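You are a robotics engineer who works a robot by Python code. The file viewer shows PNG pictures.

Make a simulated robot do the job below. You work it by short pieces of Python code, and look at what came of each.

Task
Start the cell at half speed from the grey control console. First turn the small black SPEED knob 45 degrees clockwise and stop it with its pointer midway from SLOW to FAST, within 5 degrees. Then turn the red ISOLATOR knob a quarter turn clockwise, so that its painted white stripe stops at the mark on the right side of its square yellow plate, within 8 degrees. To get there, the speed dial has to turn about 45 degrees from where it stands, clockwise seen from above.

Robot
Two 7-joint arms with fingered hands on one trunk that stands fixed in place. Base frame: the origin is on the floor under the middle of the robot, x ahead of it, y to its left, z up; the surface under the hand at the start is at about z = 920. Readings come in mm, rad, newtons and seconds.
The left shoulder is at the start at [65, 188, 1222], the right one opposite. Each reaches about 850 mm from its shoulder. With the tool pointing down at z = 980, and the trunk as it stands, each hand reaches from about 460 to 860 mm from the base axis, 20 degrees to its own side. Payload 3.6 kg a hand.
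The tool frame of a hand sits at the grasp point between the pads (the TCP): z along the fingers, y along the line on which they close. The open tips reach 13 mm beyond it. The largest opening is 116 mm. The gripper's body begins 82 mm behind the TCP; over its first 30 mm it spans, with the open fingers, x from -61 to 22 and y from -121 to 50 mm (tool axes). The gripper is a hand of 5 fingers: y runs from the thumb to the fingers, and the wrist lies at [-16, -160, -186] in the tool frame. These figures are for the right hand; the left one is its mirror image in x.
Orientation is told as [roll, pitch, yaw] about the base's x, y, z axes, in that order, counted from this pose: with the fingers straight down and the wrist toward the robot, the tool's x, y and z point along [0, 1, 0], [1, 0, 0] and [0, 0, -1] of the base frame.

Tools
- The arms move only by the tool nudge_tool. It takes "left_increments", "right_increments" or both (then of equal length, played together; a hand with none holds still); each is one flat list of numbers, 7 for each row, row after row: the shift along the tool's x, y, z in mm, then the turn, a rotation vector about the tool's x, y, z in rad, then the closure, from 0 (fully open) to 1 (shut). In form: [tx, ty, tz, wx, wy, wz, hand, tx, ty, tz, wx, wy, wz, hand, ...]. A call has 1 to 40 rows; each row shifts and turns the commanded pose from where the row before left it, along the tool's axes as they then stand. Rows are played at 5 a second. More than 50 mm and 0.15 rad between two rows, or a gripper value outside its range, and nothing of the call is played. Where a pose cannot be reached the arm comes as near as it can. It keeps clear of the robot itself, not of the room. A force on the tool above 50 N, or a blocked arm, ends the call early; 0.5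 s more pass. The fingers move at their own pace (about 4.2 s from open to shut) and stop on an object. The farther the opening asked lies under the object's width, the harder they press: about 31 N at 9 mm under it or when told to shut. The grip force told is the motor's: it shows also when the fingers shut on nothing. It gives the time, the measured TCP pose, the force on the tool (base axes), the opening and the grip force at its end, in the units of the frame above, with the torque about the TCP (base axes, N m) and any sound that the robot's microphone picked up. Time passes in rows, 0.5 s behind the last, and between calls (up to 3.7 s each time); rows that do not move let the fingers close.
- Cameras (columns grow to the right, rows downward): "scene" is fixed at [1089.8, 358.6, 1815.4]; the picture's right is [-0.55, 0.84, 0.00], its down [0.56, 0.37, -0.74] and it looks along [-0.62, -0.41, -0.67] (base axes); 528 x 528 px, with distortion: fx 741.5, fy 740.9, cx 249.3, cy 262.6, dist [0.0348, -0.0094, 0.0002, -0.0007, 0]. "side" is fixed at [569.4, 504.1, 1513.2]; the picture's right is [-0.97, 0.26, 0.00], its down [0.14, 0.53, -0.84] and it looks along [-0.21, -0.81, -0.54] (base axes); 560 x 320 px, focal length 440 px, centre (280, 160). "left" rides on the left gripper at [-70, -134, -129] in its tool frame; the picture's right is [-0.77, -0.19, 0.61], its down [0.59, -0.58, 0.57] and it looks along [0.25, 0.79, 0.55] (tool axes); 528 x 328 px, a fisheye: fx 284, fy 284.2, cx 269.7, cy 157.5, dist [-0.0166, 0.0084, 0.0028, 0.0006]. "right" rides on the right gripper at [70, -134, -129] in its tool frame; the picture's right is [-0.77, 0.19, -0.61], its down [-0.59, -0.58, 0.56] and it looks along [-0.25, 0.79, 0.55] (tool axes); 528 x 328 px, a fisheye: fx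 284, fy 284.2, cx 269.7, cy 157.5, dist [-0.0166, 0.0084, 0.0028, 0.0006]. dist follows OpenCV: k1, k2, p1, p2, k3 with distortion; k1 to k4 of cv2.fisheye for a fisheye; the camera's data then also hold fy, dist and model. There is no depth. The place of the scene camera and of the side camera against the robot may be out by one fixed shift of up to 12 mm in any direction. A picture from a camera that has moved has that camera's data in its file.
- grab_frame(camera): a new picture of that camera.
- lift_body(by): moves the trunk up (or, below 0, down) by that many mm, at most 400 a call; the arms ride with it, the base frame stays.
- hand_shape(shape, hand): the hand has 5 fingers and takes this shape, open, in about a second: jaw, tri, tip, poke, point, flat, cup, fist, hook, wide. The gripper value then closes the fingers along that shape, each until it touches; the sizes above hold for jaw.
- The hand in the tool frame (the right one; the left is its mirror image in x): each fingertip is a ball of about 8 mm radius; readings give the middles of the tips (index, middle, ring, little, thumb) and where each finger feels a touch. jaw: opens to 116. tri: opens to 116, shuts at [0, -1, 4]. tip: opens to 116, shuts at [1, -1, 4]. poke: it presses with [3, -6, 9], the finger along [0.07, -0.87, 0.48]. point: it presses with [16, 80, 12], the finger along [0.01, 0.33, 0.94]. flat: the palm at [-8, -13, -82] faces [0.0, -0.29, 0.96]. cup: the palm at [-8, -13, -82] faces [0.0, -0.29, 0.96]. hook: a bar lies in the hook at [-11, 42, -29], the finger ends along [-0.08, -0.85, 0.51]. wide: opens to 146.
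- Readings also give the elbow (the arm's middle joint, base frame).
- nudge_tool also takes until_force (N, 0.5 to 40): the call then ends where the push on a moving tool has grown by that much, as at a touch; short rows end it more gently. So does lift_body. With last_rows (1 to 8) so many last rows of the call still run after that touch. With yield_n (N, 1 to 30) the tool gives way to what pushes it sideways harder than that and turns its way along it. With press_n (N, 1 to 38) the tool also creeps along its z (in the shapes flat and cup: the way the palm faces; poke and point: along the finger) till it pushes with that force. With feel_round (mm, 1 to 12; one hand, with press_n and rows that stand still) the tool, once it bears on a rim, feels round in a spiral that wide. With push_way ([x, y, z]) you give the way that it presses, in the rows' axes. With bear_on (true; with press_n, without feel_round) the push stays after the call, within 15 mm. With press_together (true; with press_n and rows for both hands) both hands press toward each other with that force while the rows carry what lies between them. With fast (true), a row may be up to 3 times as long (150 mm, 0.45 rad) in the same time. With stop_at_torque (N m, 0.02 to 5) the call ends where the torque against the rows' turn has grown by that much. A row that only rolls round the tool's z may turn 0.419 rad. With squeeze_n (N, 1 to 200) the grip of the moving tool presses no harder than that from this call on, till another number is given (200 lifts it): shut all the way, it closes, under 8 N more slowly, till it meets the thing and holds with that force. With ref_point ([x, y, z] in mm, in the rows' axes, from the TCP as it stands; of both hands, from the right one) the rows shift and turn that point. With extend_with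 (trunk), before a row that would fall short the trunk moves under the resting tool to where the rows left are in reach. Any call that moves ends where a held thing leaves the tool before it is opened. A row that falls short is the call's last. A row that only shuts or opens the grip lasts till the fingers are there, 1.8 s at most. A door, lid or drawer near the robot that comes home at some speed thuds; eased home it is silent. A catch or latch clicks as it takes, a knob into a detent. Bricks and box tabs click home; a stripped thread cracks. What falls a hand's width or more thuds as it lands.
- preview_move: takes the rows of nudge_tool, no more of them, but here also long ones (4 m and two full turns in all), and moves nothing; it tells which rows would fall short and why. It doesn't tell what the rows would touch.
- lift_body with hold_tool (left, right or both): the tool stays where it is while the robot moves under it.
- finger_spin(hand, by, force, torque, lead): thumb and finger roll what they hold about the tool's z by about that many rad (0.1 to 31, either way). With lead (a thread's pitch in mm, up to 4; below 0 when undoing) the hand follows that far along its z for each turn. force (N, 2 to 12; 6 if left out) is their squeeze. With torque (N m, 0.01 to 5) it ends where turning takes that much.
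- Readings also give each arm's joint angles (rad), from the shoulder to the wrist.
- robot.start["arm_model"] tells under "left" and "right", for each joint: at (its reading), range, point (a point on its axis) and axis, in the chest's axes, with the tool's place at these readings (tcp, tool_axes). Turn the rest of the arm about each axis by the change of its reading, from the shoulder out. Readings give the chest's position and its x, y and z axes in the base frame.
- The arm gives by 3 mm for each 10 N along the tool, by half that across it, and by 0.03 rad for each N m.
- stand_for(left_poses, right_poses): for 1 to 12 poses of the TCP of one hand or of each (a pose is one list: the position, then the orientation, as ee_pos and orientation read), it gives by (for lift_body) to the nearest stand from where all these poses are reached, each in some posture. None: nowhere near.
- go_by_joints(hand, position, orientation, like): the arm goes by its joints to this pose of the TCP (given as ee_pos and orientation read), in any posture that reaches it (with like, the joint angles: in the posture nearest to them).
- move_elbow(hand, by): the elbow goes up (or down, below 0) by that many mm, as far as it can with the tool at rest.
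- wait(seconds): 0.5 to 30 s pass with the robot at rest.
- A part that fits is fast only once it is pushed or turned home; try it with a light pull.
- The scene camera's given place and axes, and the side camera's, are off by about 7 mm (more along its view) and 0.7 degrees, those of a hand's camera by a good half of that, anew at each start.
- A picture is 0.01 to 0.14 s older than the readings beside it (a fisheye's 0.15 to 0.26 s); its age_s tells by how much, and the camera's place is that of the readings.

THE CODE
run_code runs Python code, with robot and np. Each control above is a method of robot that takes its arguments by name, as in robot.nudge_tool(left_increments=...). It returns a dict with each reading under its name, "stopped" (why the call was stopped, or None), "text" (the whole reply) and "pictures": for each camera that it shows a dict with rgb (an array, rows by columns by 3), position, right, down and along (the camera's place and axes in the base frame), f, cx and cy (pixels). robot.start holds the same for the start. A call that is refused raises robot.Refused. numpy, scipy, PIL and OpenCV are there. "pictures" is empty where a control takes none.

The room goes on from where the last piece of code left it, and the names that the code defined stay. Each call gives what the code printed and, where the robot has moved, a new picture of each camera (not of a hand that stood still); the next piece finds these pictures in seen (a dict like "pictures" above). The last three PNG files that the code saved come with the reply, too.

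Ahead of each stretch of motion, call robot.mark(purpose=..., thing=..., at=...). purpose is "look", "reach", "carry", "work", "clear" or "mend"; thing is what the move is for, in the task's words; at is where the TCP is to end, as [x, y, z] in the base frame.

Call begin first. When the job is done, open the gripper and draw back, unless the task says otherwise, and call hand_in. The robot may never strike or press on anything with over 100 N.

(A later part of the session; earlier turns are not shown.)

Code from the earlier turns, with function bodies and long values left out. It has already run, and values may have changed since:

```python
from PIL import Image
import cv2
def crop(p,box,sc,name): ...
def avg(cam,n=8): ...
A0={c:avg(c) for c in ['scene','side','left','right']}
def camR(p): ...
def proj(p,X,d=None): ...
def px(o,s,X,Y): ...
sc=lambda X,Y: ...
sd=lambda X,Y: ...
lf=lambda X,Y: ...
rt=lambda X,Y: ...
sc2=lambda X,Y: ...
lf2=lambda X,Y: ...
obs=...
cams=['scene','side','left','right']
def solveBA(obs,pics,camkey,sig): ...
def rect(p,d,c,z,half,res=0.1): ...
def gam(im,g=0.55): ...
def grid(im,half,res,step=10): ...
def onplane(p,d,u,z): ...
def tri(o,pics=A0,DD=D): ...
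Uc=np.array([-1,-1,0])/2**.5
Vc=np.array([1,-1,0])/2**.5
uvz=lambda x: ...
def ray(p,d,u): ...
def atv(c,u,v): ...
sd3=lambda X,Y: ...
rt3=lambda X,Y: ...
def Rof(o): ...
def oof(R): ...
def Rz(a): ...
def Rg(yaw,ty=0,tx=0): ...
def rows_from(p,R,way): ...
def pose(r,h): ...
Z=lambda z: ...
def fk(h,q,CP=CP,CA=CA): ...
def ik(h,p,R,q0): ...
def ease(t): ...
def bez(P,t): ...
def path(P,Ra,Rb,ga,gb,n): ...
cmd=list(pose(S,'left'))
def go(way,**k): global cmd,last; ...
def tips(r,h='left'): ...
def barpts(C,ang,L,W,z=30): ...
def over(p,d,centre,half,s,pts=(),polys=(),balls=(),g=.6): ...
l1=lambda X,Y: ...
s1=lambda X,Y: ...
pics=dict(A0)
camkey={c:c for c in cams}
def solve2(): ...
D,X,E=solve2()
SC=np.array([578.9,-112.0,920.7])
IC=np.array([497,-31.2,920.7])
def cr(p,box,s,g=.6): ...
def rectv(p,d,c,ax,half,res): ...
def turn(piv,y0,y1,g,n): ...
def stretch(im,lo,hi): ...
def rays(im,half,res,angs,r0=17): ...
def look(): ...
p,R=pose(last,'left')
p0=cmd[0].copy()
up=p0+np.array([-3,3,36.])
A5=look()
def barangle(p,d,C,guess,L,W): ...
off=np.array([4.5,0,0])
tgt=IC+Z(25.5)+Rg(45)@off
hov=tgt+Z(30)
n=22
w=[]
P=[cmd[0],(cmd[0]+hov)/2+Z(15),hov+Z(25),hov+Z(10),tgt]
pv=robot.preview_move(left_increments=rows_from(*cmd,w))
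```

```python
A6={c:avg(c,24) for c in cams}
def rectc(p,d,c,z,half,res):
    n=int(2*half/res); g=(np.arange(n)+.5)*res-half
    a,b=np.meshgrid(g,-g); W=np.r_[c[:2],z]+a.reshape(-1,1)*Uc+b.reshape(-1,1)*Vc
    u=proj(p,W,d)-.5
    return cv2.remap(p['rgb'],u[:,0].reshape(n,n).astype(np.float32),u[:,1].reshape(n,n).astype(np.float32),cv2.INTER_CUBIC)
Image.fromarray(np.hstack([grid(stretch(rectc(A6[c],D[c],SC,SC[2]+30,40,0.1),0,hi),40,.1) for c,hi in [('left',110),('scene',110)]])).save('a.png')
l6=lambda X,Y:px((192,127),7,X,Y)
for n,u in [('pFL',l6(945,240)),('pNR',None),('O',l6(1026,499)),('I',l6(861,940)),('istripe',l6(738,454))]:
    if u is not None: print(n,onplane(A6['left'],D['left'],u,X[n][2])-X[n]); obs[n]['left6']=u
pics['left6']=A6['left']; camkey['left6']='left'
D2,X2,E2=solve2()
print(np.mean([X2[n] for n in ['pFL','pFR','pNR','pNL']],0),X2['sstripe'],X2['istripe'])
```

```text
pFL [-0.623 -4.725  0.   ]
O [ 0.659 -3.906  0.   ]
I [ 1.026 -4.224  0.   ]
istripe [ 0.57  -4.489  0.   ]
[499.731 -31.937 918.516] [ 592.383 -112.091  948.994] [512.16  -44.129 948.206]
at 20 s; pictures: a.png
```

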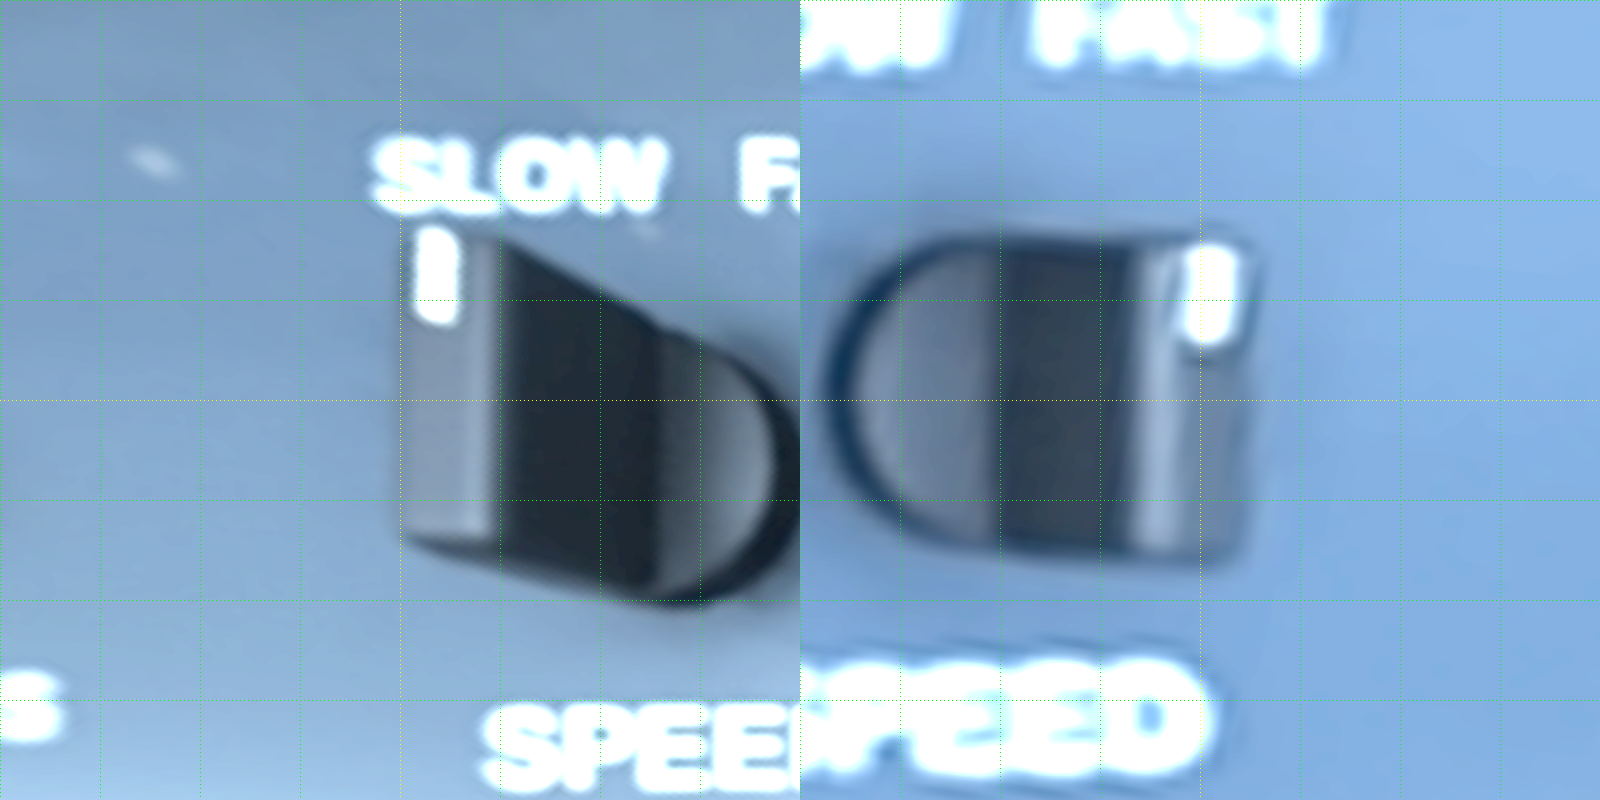

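```python
tgt=cmd[0]+Rg(45)@np.array([-1.,-1.,1.5])
w=path([cmd[0],tgt],Rg(45),Rg(45),.62,1.,8)+[(tgt,Rg(45),1.)]
robot.mark(purpose='reach',thing='red ISOLATOR knob',at=[float(x) for x in tgt])
r=go(w,squeeze_n=28)
A7={c:avg(c) for c in cams}
Image.fromarray(over(A7['left'],D['left'],IC+Z(30),80,7,balls=tips(last))).save('a.png')
w=turn([-5,0,0],45,-45,1.,20)
print(robot.preview_move(left_increments=rows_from(*cmd,w))['text'])
```

```text
time: 23.6
left_ee_pos: [493.3, -30.4, 945.0]
left_orientation: [0.003, -0.001, 0.784]
left_force: [-0.6, 0.4, 1.0]
left_moment: [0.02, -0.08, 0.07]
left_grip_width: 11.4
left_grip_force: 28.0
left_shape: jaw
left_fingertips: [[-7.9, 12.7, 3.9], [8.6, 14.1, 3.5], [27.6, 10.5, -1.1], [43.2, 12.2, -16.6], [0.2, -9.1, 2.2]]
left_touch: [[-8.1, 8.1, 3.8], [9.0, 8.1, 3.9], [20.9, 8.5, -0.8], -, [0.3, -3.2, 2.0]]
left_joint angles: [1.794, 0.271, -1.714, 1.651, 1.183, -1.808, 2.534]
left_elbow: [374.9, 131.3, 1255.9]
right_ee_pos: [456.2, -246.0, 1239.6]
right_orientation: [0.001, 0.0, 0.003]
right_force: [0.8, 1.2, -1.2]
right_moment: [0.01, 0.0, 0.0]
right_grip_width: 116.2
right_grip_force: 0.0
right_shape: jaw
right_fingertips: [[9.8, 66.3, 4.9], [-9.9, 66.5, 4.9], [-28.1, 66.1, -0.7], [-44.8, 66.3, -20.2], [0.2, -67.3, 4.3]]
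right_joint angles: [1.072, 1.45, -0.113, 2.208, 1.393, -1.726, 0.916]
right_elbow: [191.5, -473.5, 1253.4]
left joints allow a turn about the tool's z of: [3.316, -1.047]
trunk travel left (down, up): [-401.0, 361.0]
chest position: [24.3, -0.5, 1207.8]
chest axes: [[0.9969, 0.0, -0.079], [0.0, 1.0, 0.0003], [0.079, -0.0003, 0.9969]]
origin [191 122] scale 7
every row is in reach
left fingertips at the last pose, as now bent (base frame): [[504.0, -44.0, 941.0], [517.0, -33.0, 941.0], [527.0, -18.0, 946.0], [540.0, -8.0, 961.0], [494.0, -23.0, 943.0]]
at 24 s; pictures: scene, left, side, a.png
```

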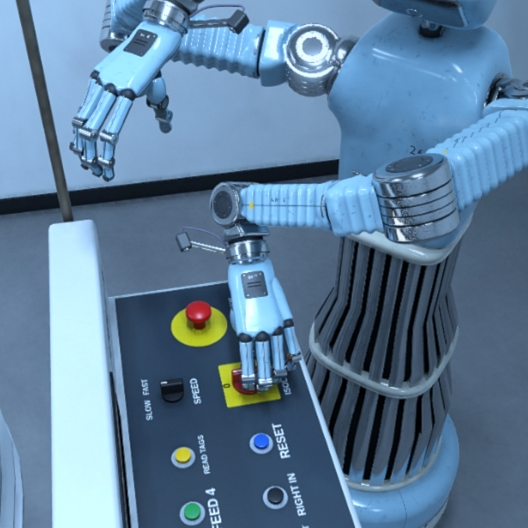

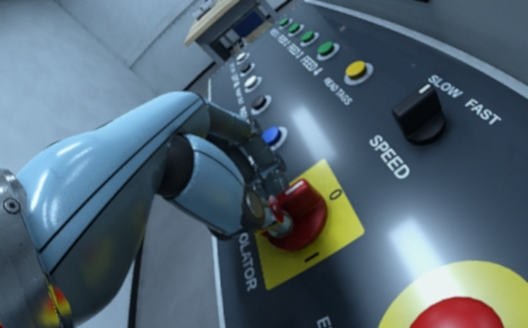

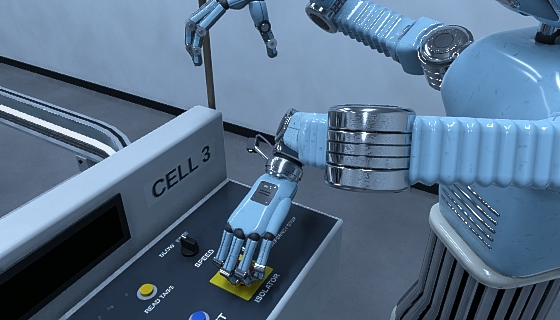

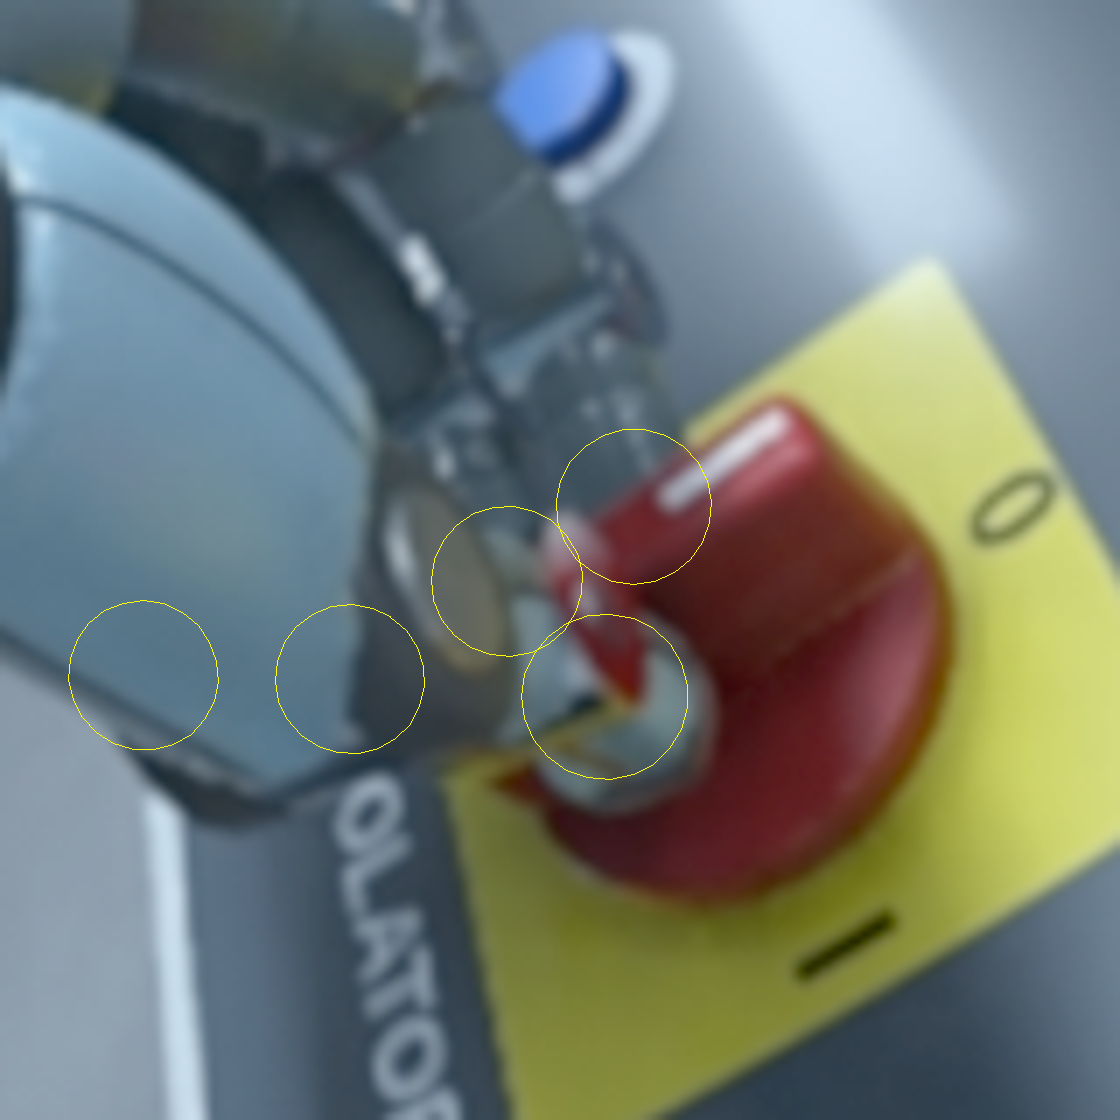

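```python
PIV=[-3.8,2.0,0]
w=turn(PIV,45,-46,1.,20)
robot.mark(purpose='work',thing='red ISOLATOR knob',at=[float(x) for x in w[-1][0]])
r=go(w,stop_at_torque=1.0)
def lookI():
    A={c:avg(c,16) for c in cams}
    ims=[grid(gam(rectc(A[c],D[c],IC,IC[2]+30,50,0.16),.7),50,.16) for c in cams]
    Image.fromarray(np.vstack([np.hstack(ims[:2]),np.hstack(ims[2:])])).save('a.png'); return A
A8=lookI()
```

```text
time: 27.9
left_ee_pos: [499.8, -26.3, 944.4]
left_orientation: [0.0, 0.001, -0.799]
left_force: [3.7, -0.6, -0.5]
left_moment: [-0.07, -0.01, 0.1]
left_grip_width: 11.0
left_grip_force: 28.4
left_shape: jaw
left_fingertips: [[-8.3, 13.6, 4.8], [9.5, 14.1, 3.7], [27.1, 7.5, -2.3], [43.2, 12.2, -16.6], [0.2, -9.1, 2.2]]
left_touch: [[-9.2, 9.7, 4.1], [10.1, 9.5, 4.3], [22.4, 8.4, -1.9], -, [0.3, -2.7, 2.4]]
left_joint angles: [1.85, 0.908, -2.044, 2.065, 0.328, -0.469, 1.684]
left_elbow: [337.0, 319.1, 1313.9]
right_ee_pos: [456.8, -245.8, 1238.7]
right_orientation: [0.001, 0.002, 0.003]
right_force: [-0.4, -0.1, 0.9]
right_moment: [0.0, 0.0, 0.02]
right_grip_width: 116.2
right_grip_force: 0.0
right_shape: jaw
right_fingertips: [[9.8, 66.3, 4.9], [-9.9, 66.5, 4.9], [-28.1, 66.1, -0.7], [-44.8, 66.3, -20.2], [0.2, -67.3, 4.3]]
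right_joint angles: [1.07, 1.45, -0.113, 2.208, 1.393, -1.726, 0.916]
right_elbow: [191.5, -473.5, 1253.4]
left joints allow a turn about the tool's z of: [1.745, -2.618]
trunk travel left (down, up): [-401.0, 361.0]
chest position: [25.9, -0.1, 1207.5]
chest axes: [[0.9968, -0.0001, -0.0795], [0.0001, 1.0, 0.0003], [0.0795, -0.0003, 0.9968]]
heard: click
at 28 s; pictures: scene, left, side, a.png
```

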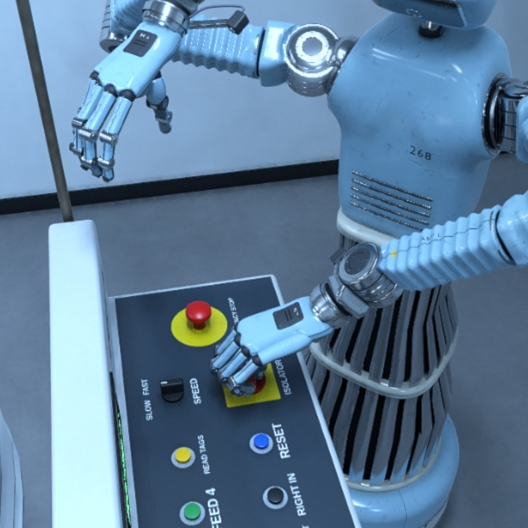

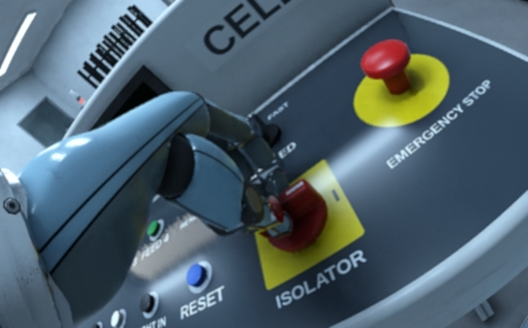

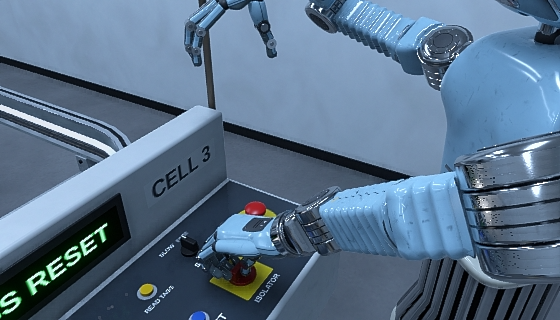

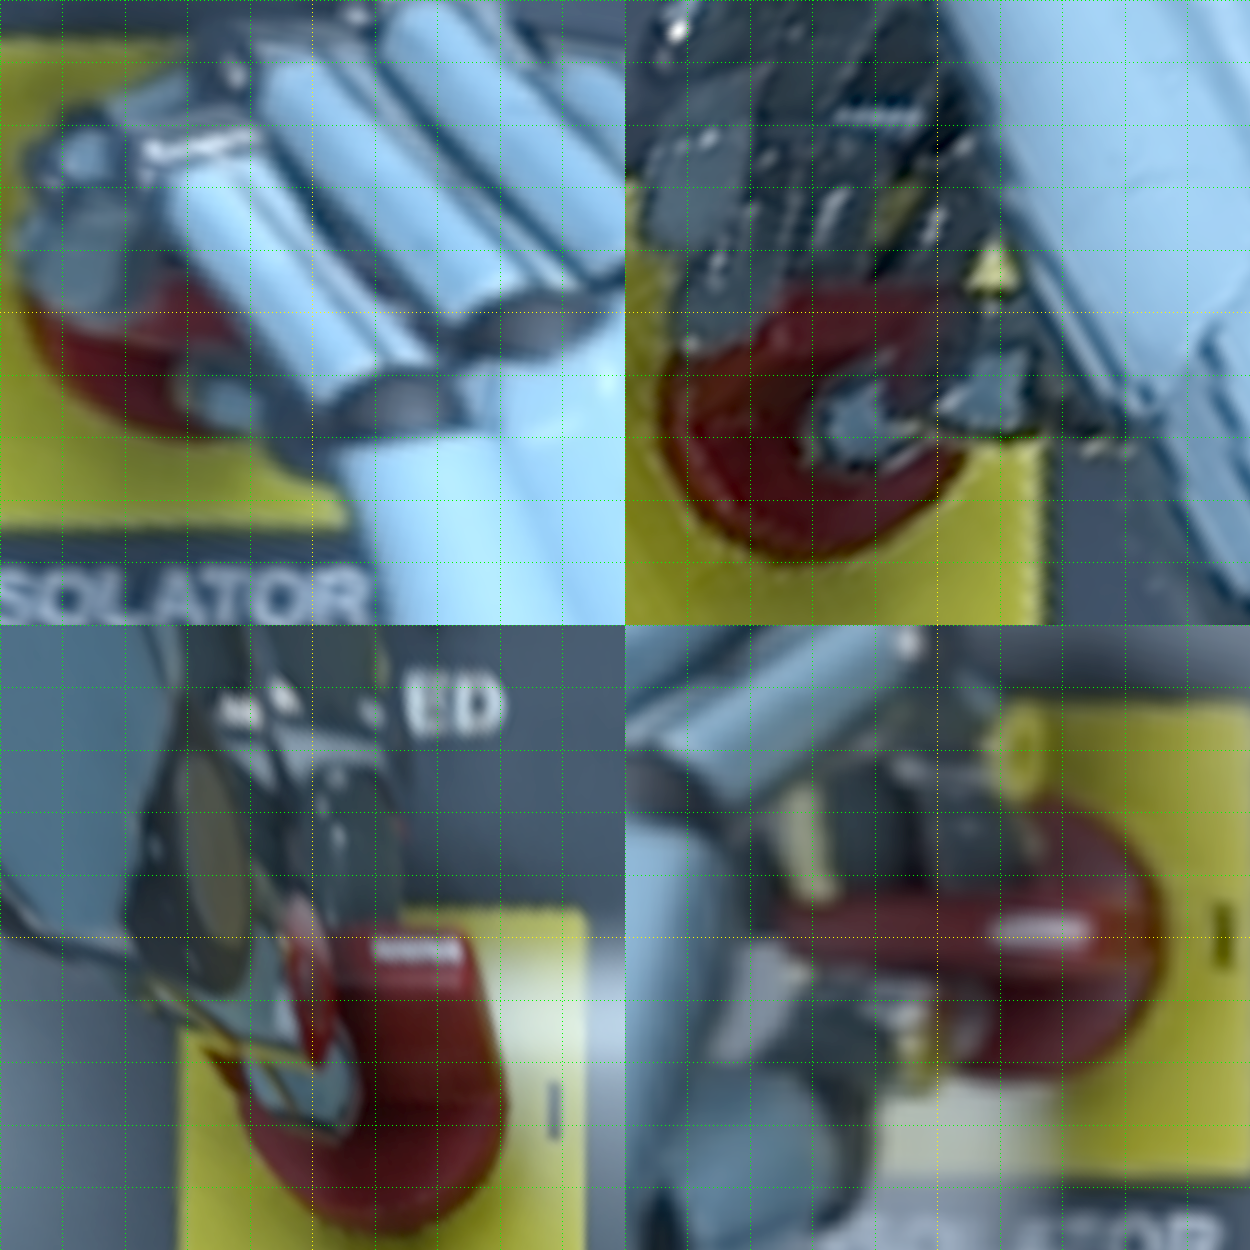

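```python
p0=cmd[0].copy(); up=np.array([475.,50.,1140.])
w=[(p0,cmd[1],g) for g in (.92,.86,.8,.75,.7,.65)]+path([p0,p0+Z(110),up],cmd[1],Rg(-30),.65,0.,14)
pv=robot.preview_move(left_increments=rows_from(*cmd,w)); print(pv['text'])
if 'every row is in reach' in pv['text']:
    robot.mark(purpose='clear',thing='red ISOLATOR knob',at=[float(x) for x in up])
    r=go(w)
    A9={c:avg(c,16) for c in cams}
    a=[grid(gam(rectc(A9[c],D[c],IC,IC[2]+30,50,0.2),.7),50,.2) for c in ['scene','left','right']]
    b=[grid(stretch(rectc(A9[c],D[c],SC,SC[2]+30,40,0.16),0,130),40,.16) for c in ['scene','left','right']]
    Image.fromarray(np.vstack([np.hstack(a),np.hstack(b)])).save('a.png')
```

```text
every row is in reach
left fingertips at the last pose, as now bent (base frame): [[483.0, 35.0, 1136.0], [492.0, 51.0, 1136.0], [495.0, 69.0, 1142.0], [507.0, 81.0, 1156.0], [467.0, 54.0, 1138.0]]
time: 34.2
left_ee_pos: [475.5, 48.2, 1139.2]
left_orientation: [-0.002, 0.004, -0.523]
left_force: [0.8, -0.3, 0.4]
left_moment: [0.04, 0.0, 0.01]
left_grip_width: 115.8
left_grip_force: 0.0
left_shape: jaw
left_fingertips: [[-8.7, 66.2, 4.7], [9.9, 65.1, 4.5], [27.1, 65.6, 0.0], [43.8, 66.3, -20.1], [1.3, -67.0, 4.2]]
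left_joint angles: [2.471, 1.271, -2.159, 2.29, 1.222, -0.571, 1.246]
left_elbow: [208.3, 373.1, 1436.8]
right_ee_pos: [456.4, -246.0, 1239.2]
right_orientation: [0.001, 0.0, 0.003]
right_force: [-0.6, -0.5, 0.1]
right_moment: [-0.01, 0.03, 0.0]
right_grip_width: 116.2
right_grip_force: 0.1
right_shape: jaw
right_fingertips: [[9.8, 66.3, 4.9], [-9.9, 66.5, 4.9], [-28.1, 66.1, -0.7], [-44.8, 66.3, -20.2], [0.2, -67.3, 4.3]]
right_joint angles: [1.068, 1.45, -0.113, 2.21, 1.391, -1.724, 0.916]
right_elbow: [191.8, -472.0, 1255.0]
left joints allow a turn about the tool's z of: [0.0, -2.443]
trunk travel left (down, up): [-401.0, 362.0]
chest position: [22.3, -0.2, 1207.5]
chest axes: [[0.9969, 0.0, -0.0786], [0.0, 1.0, 0.0001], [0.0786, -0.0001, 0.9969]]
at 34 s; pictures: scene, left, side, a.png
```

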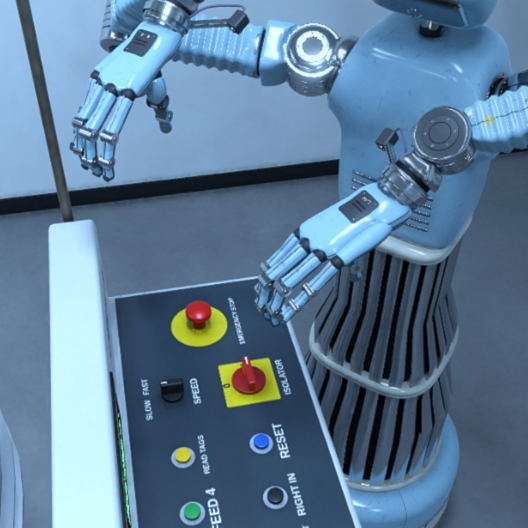

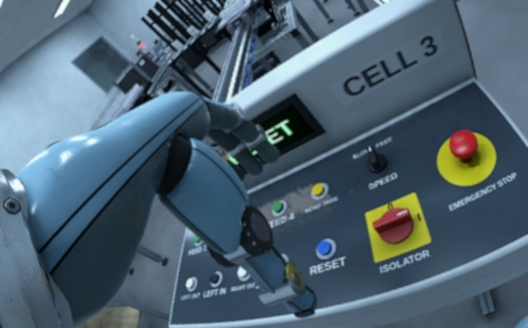

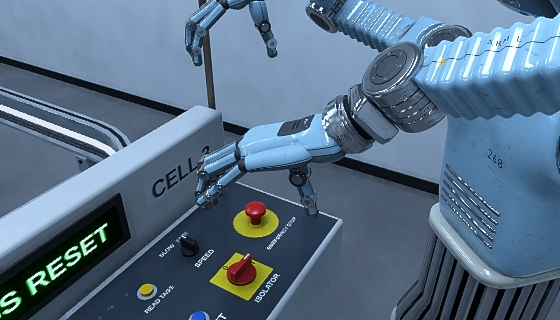

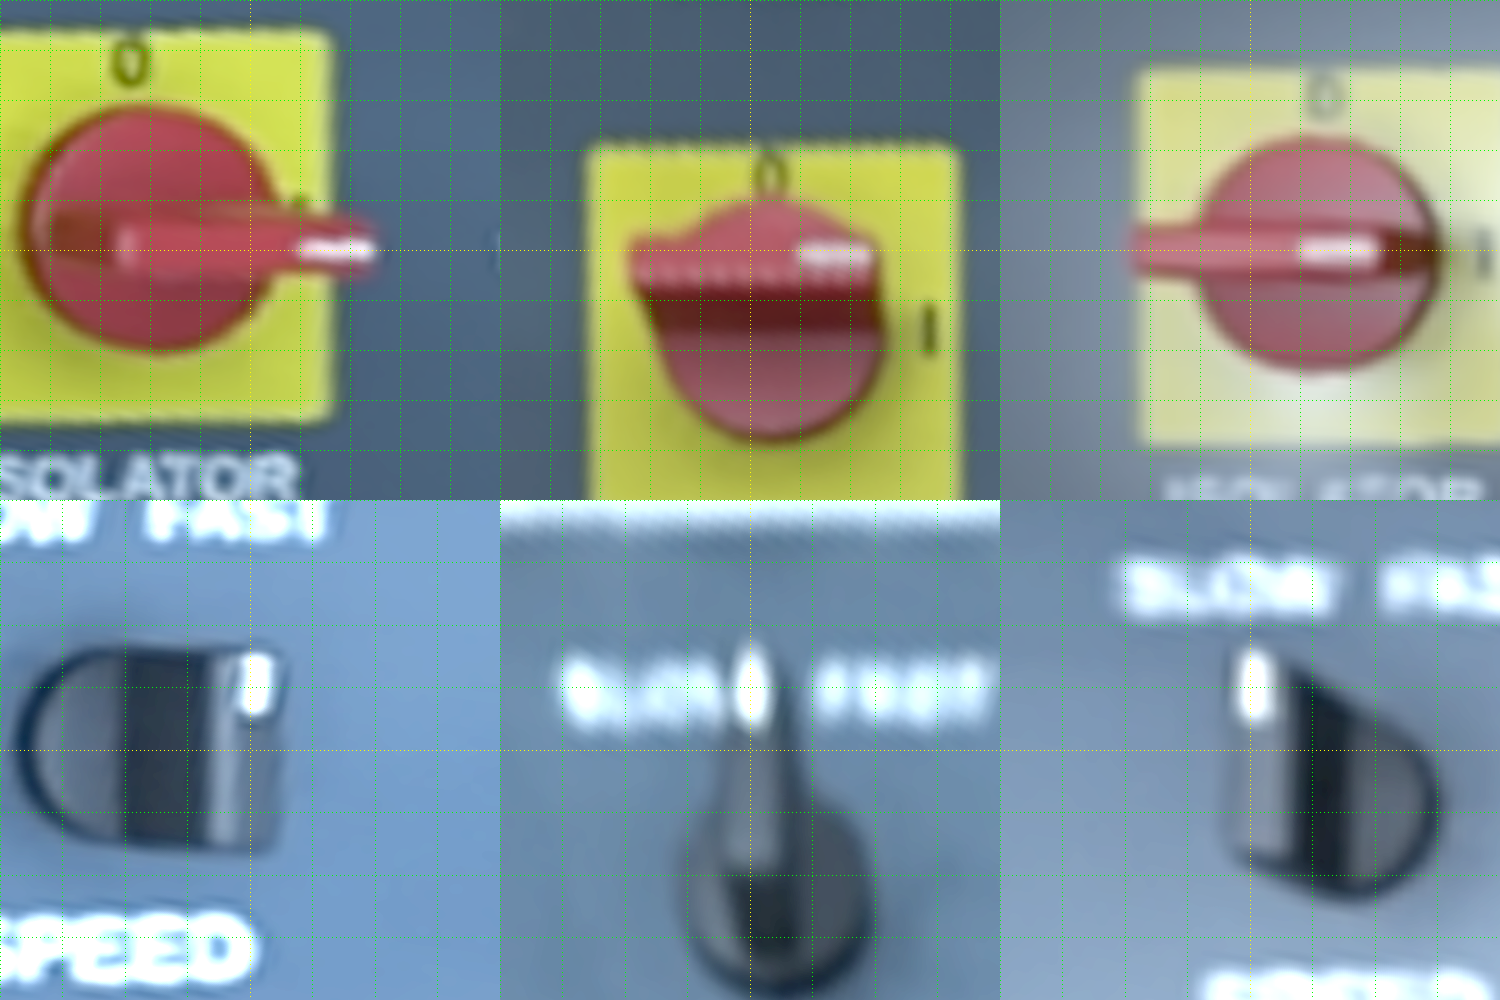

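Request:
hand_in()

```text
Handed in.
```

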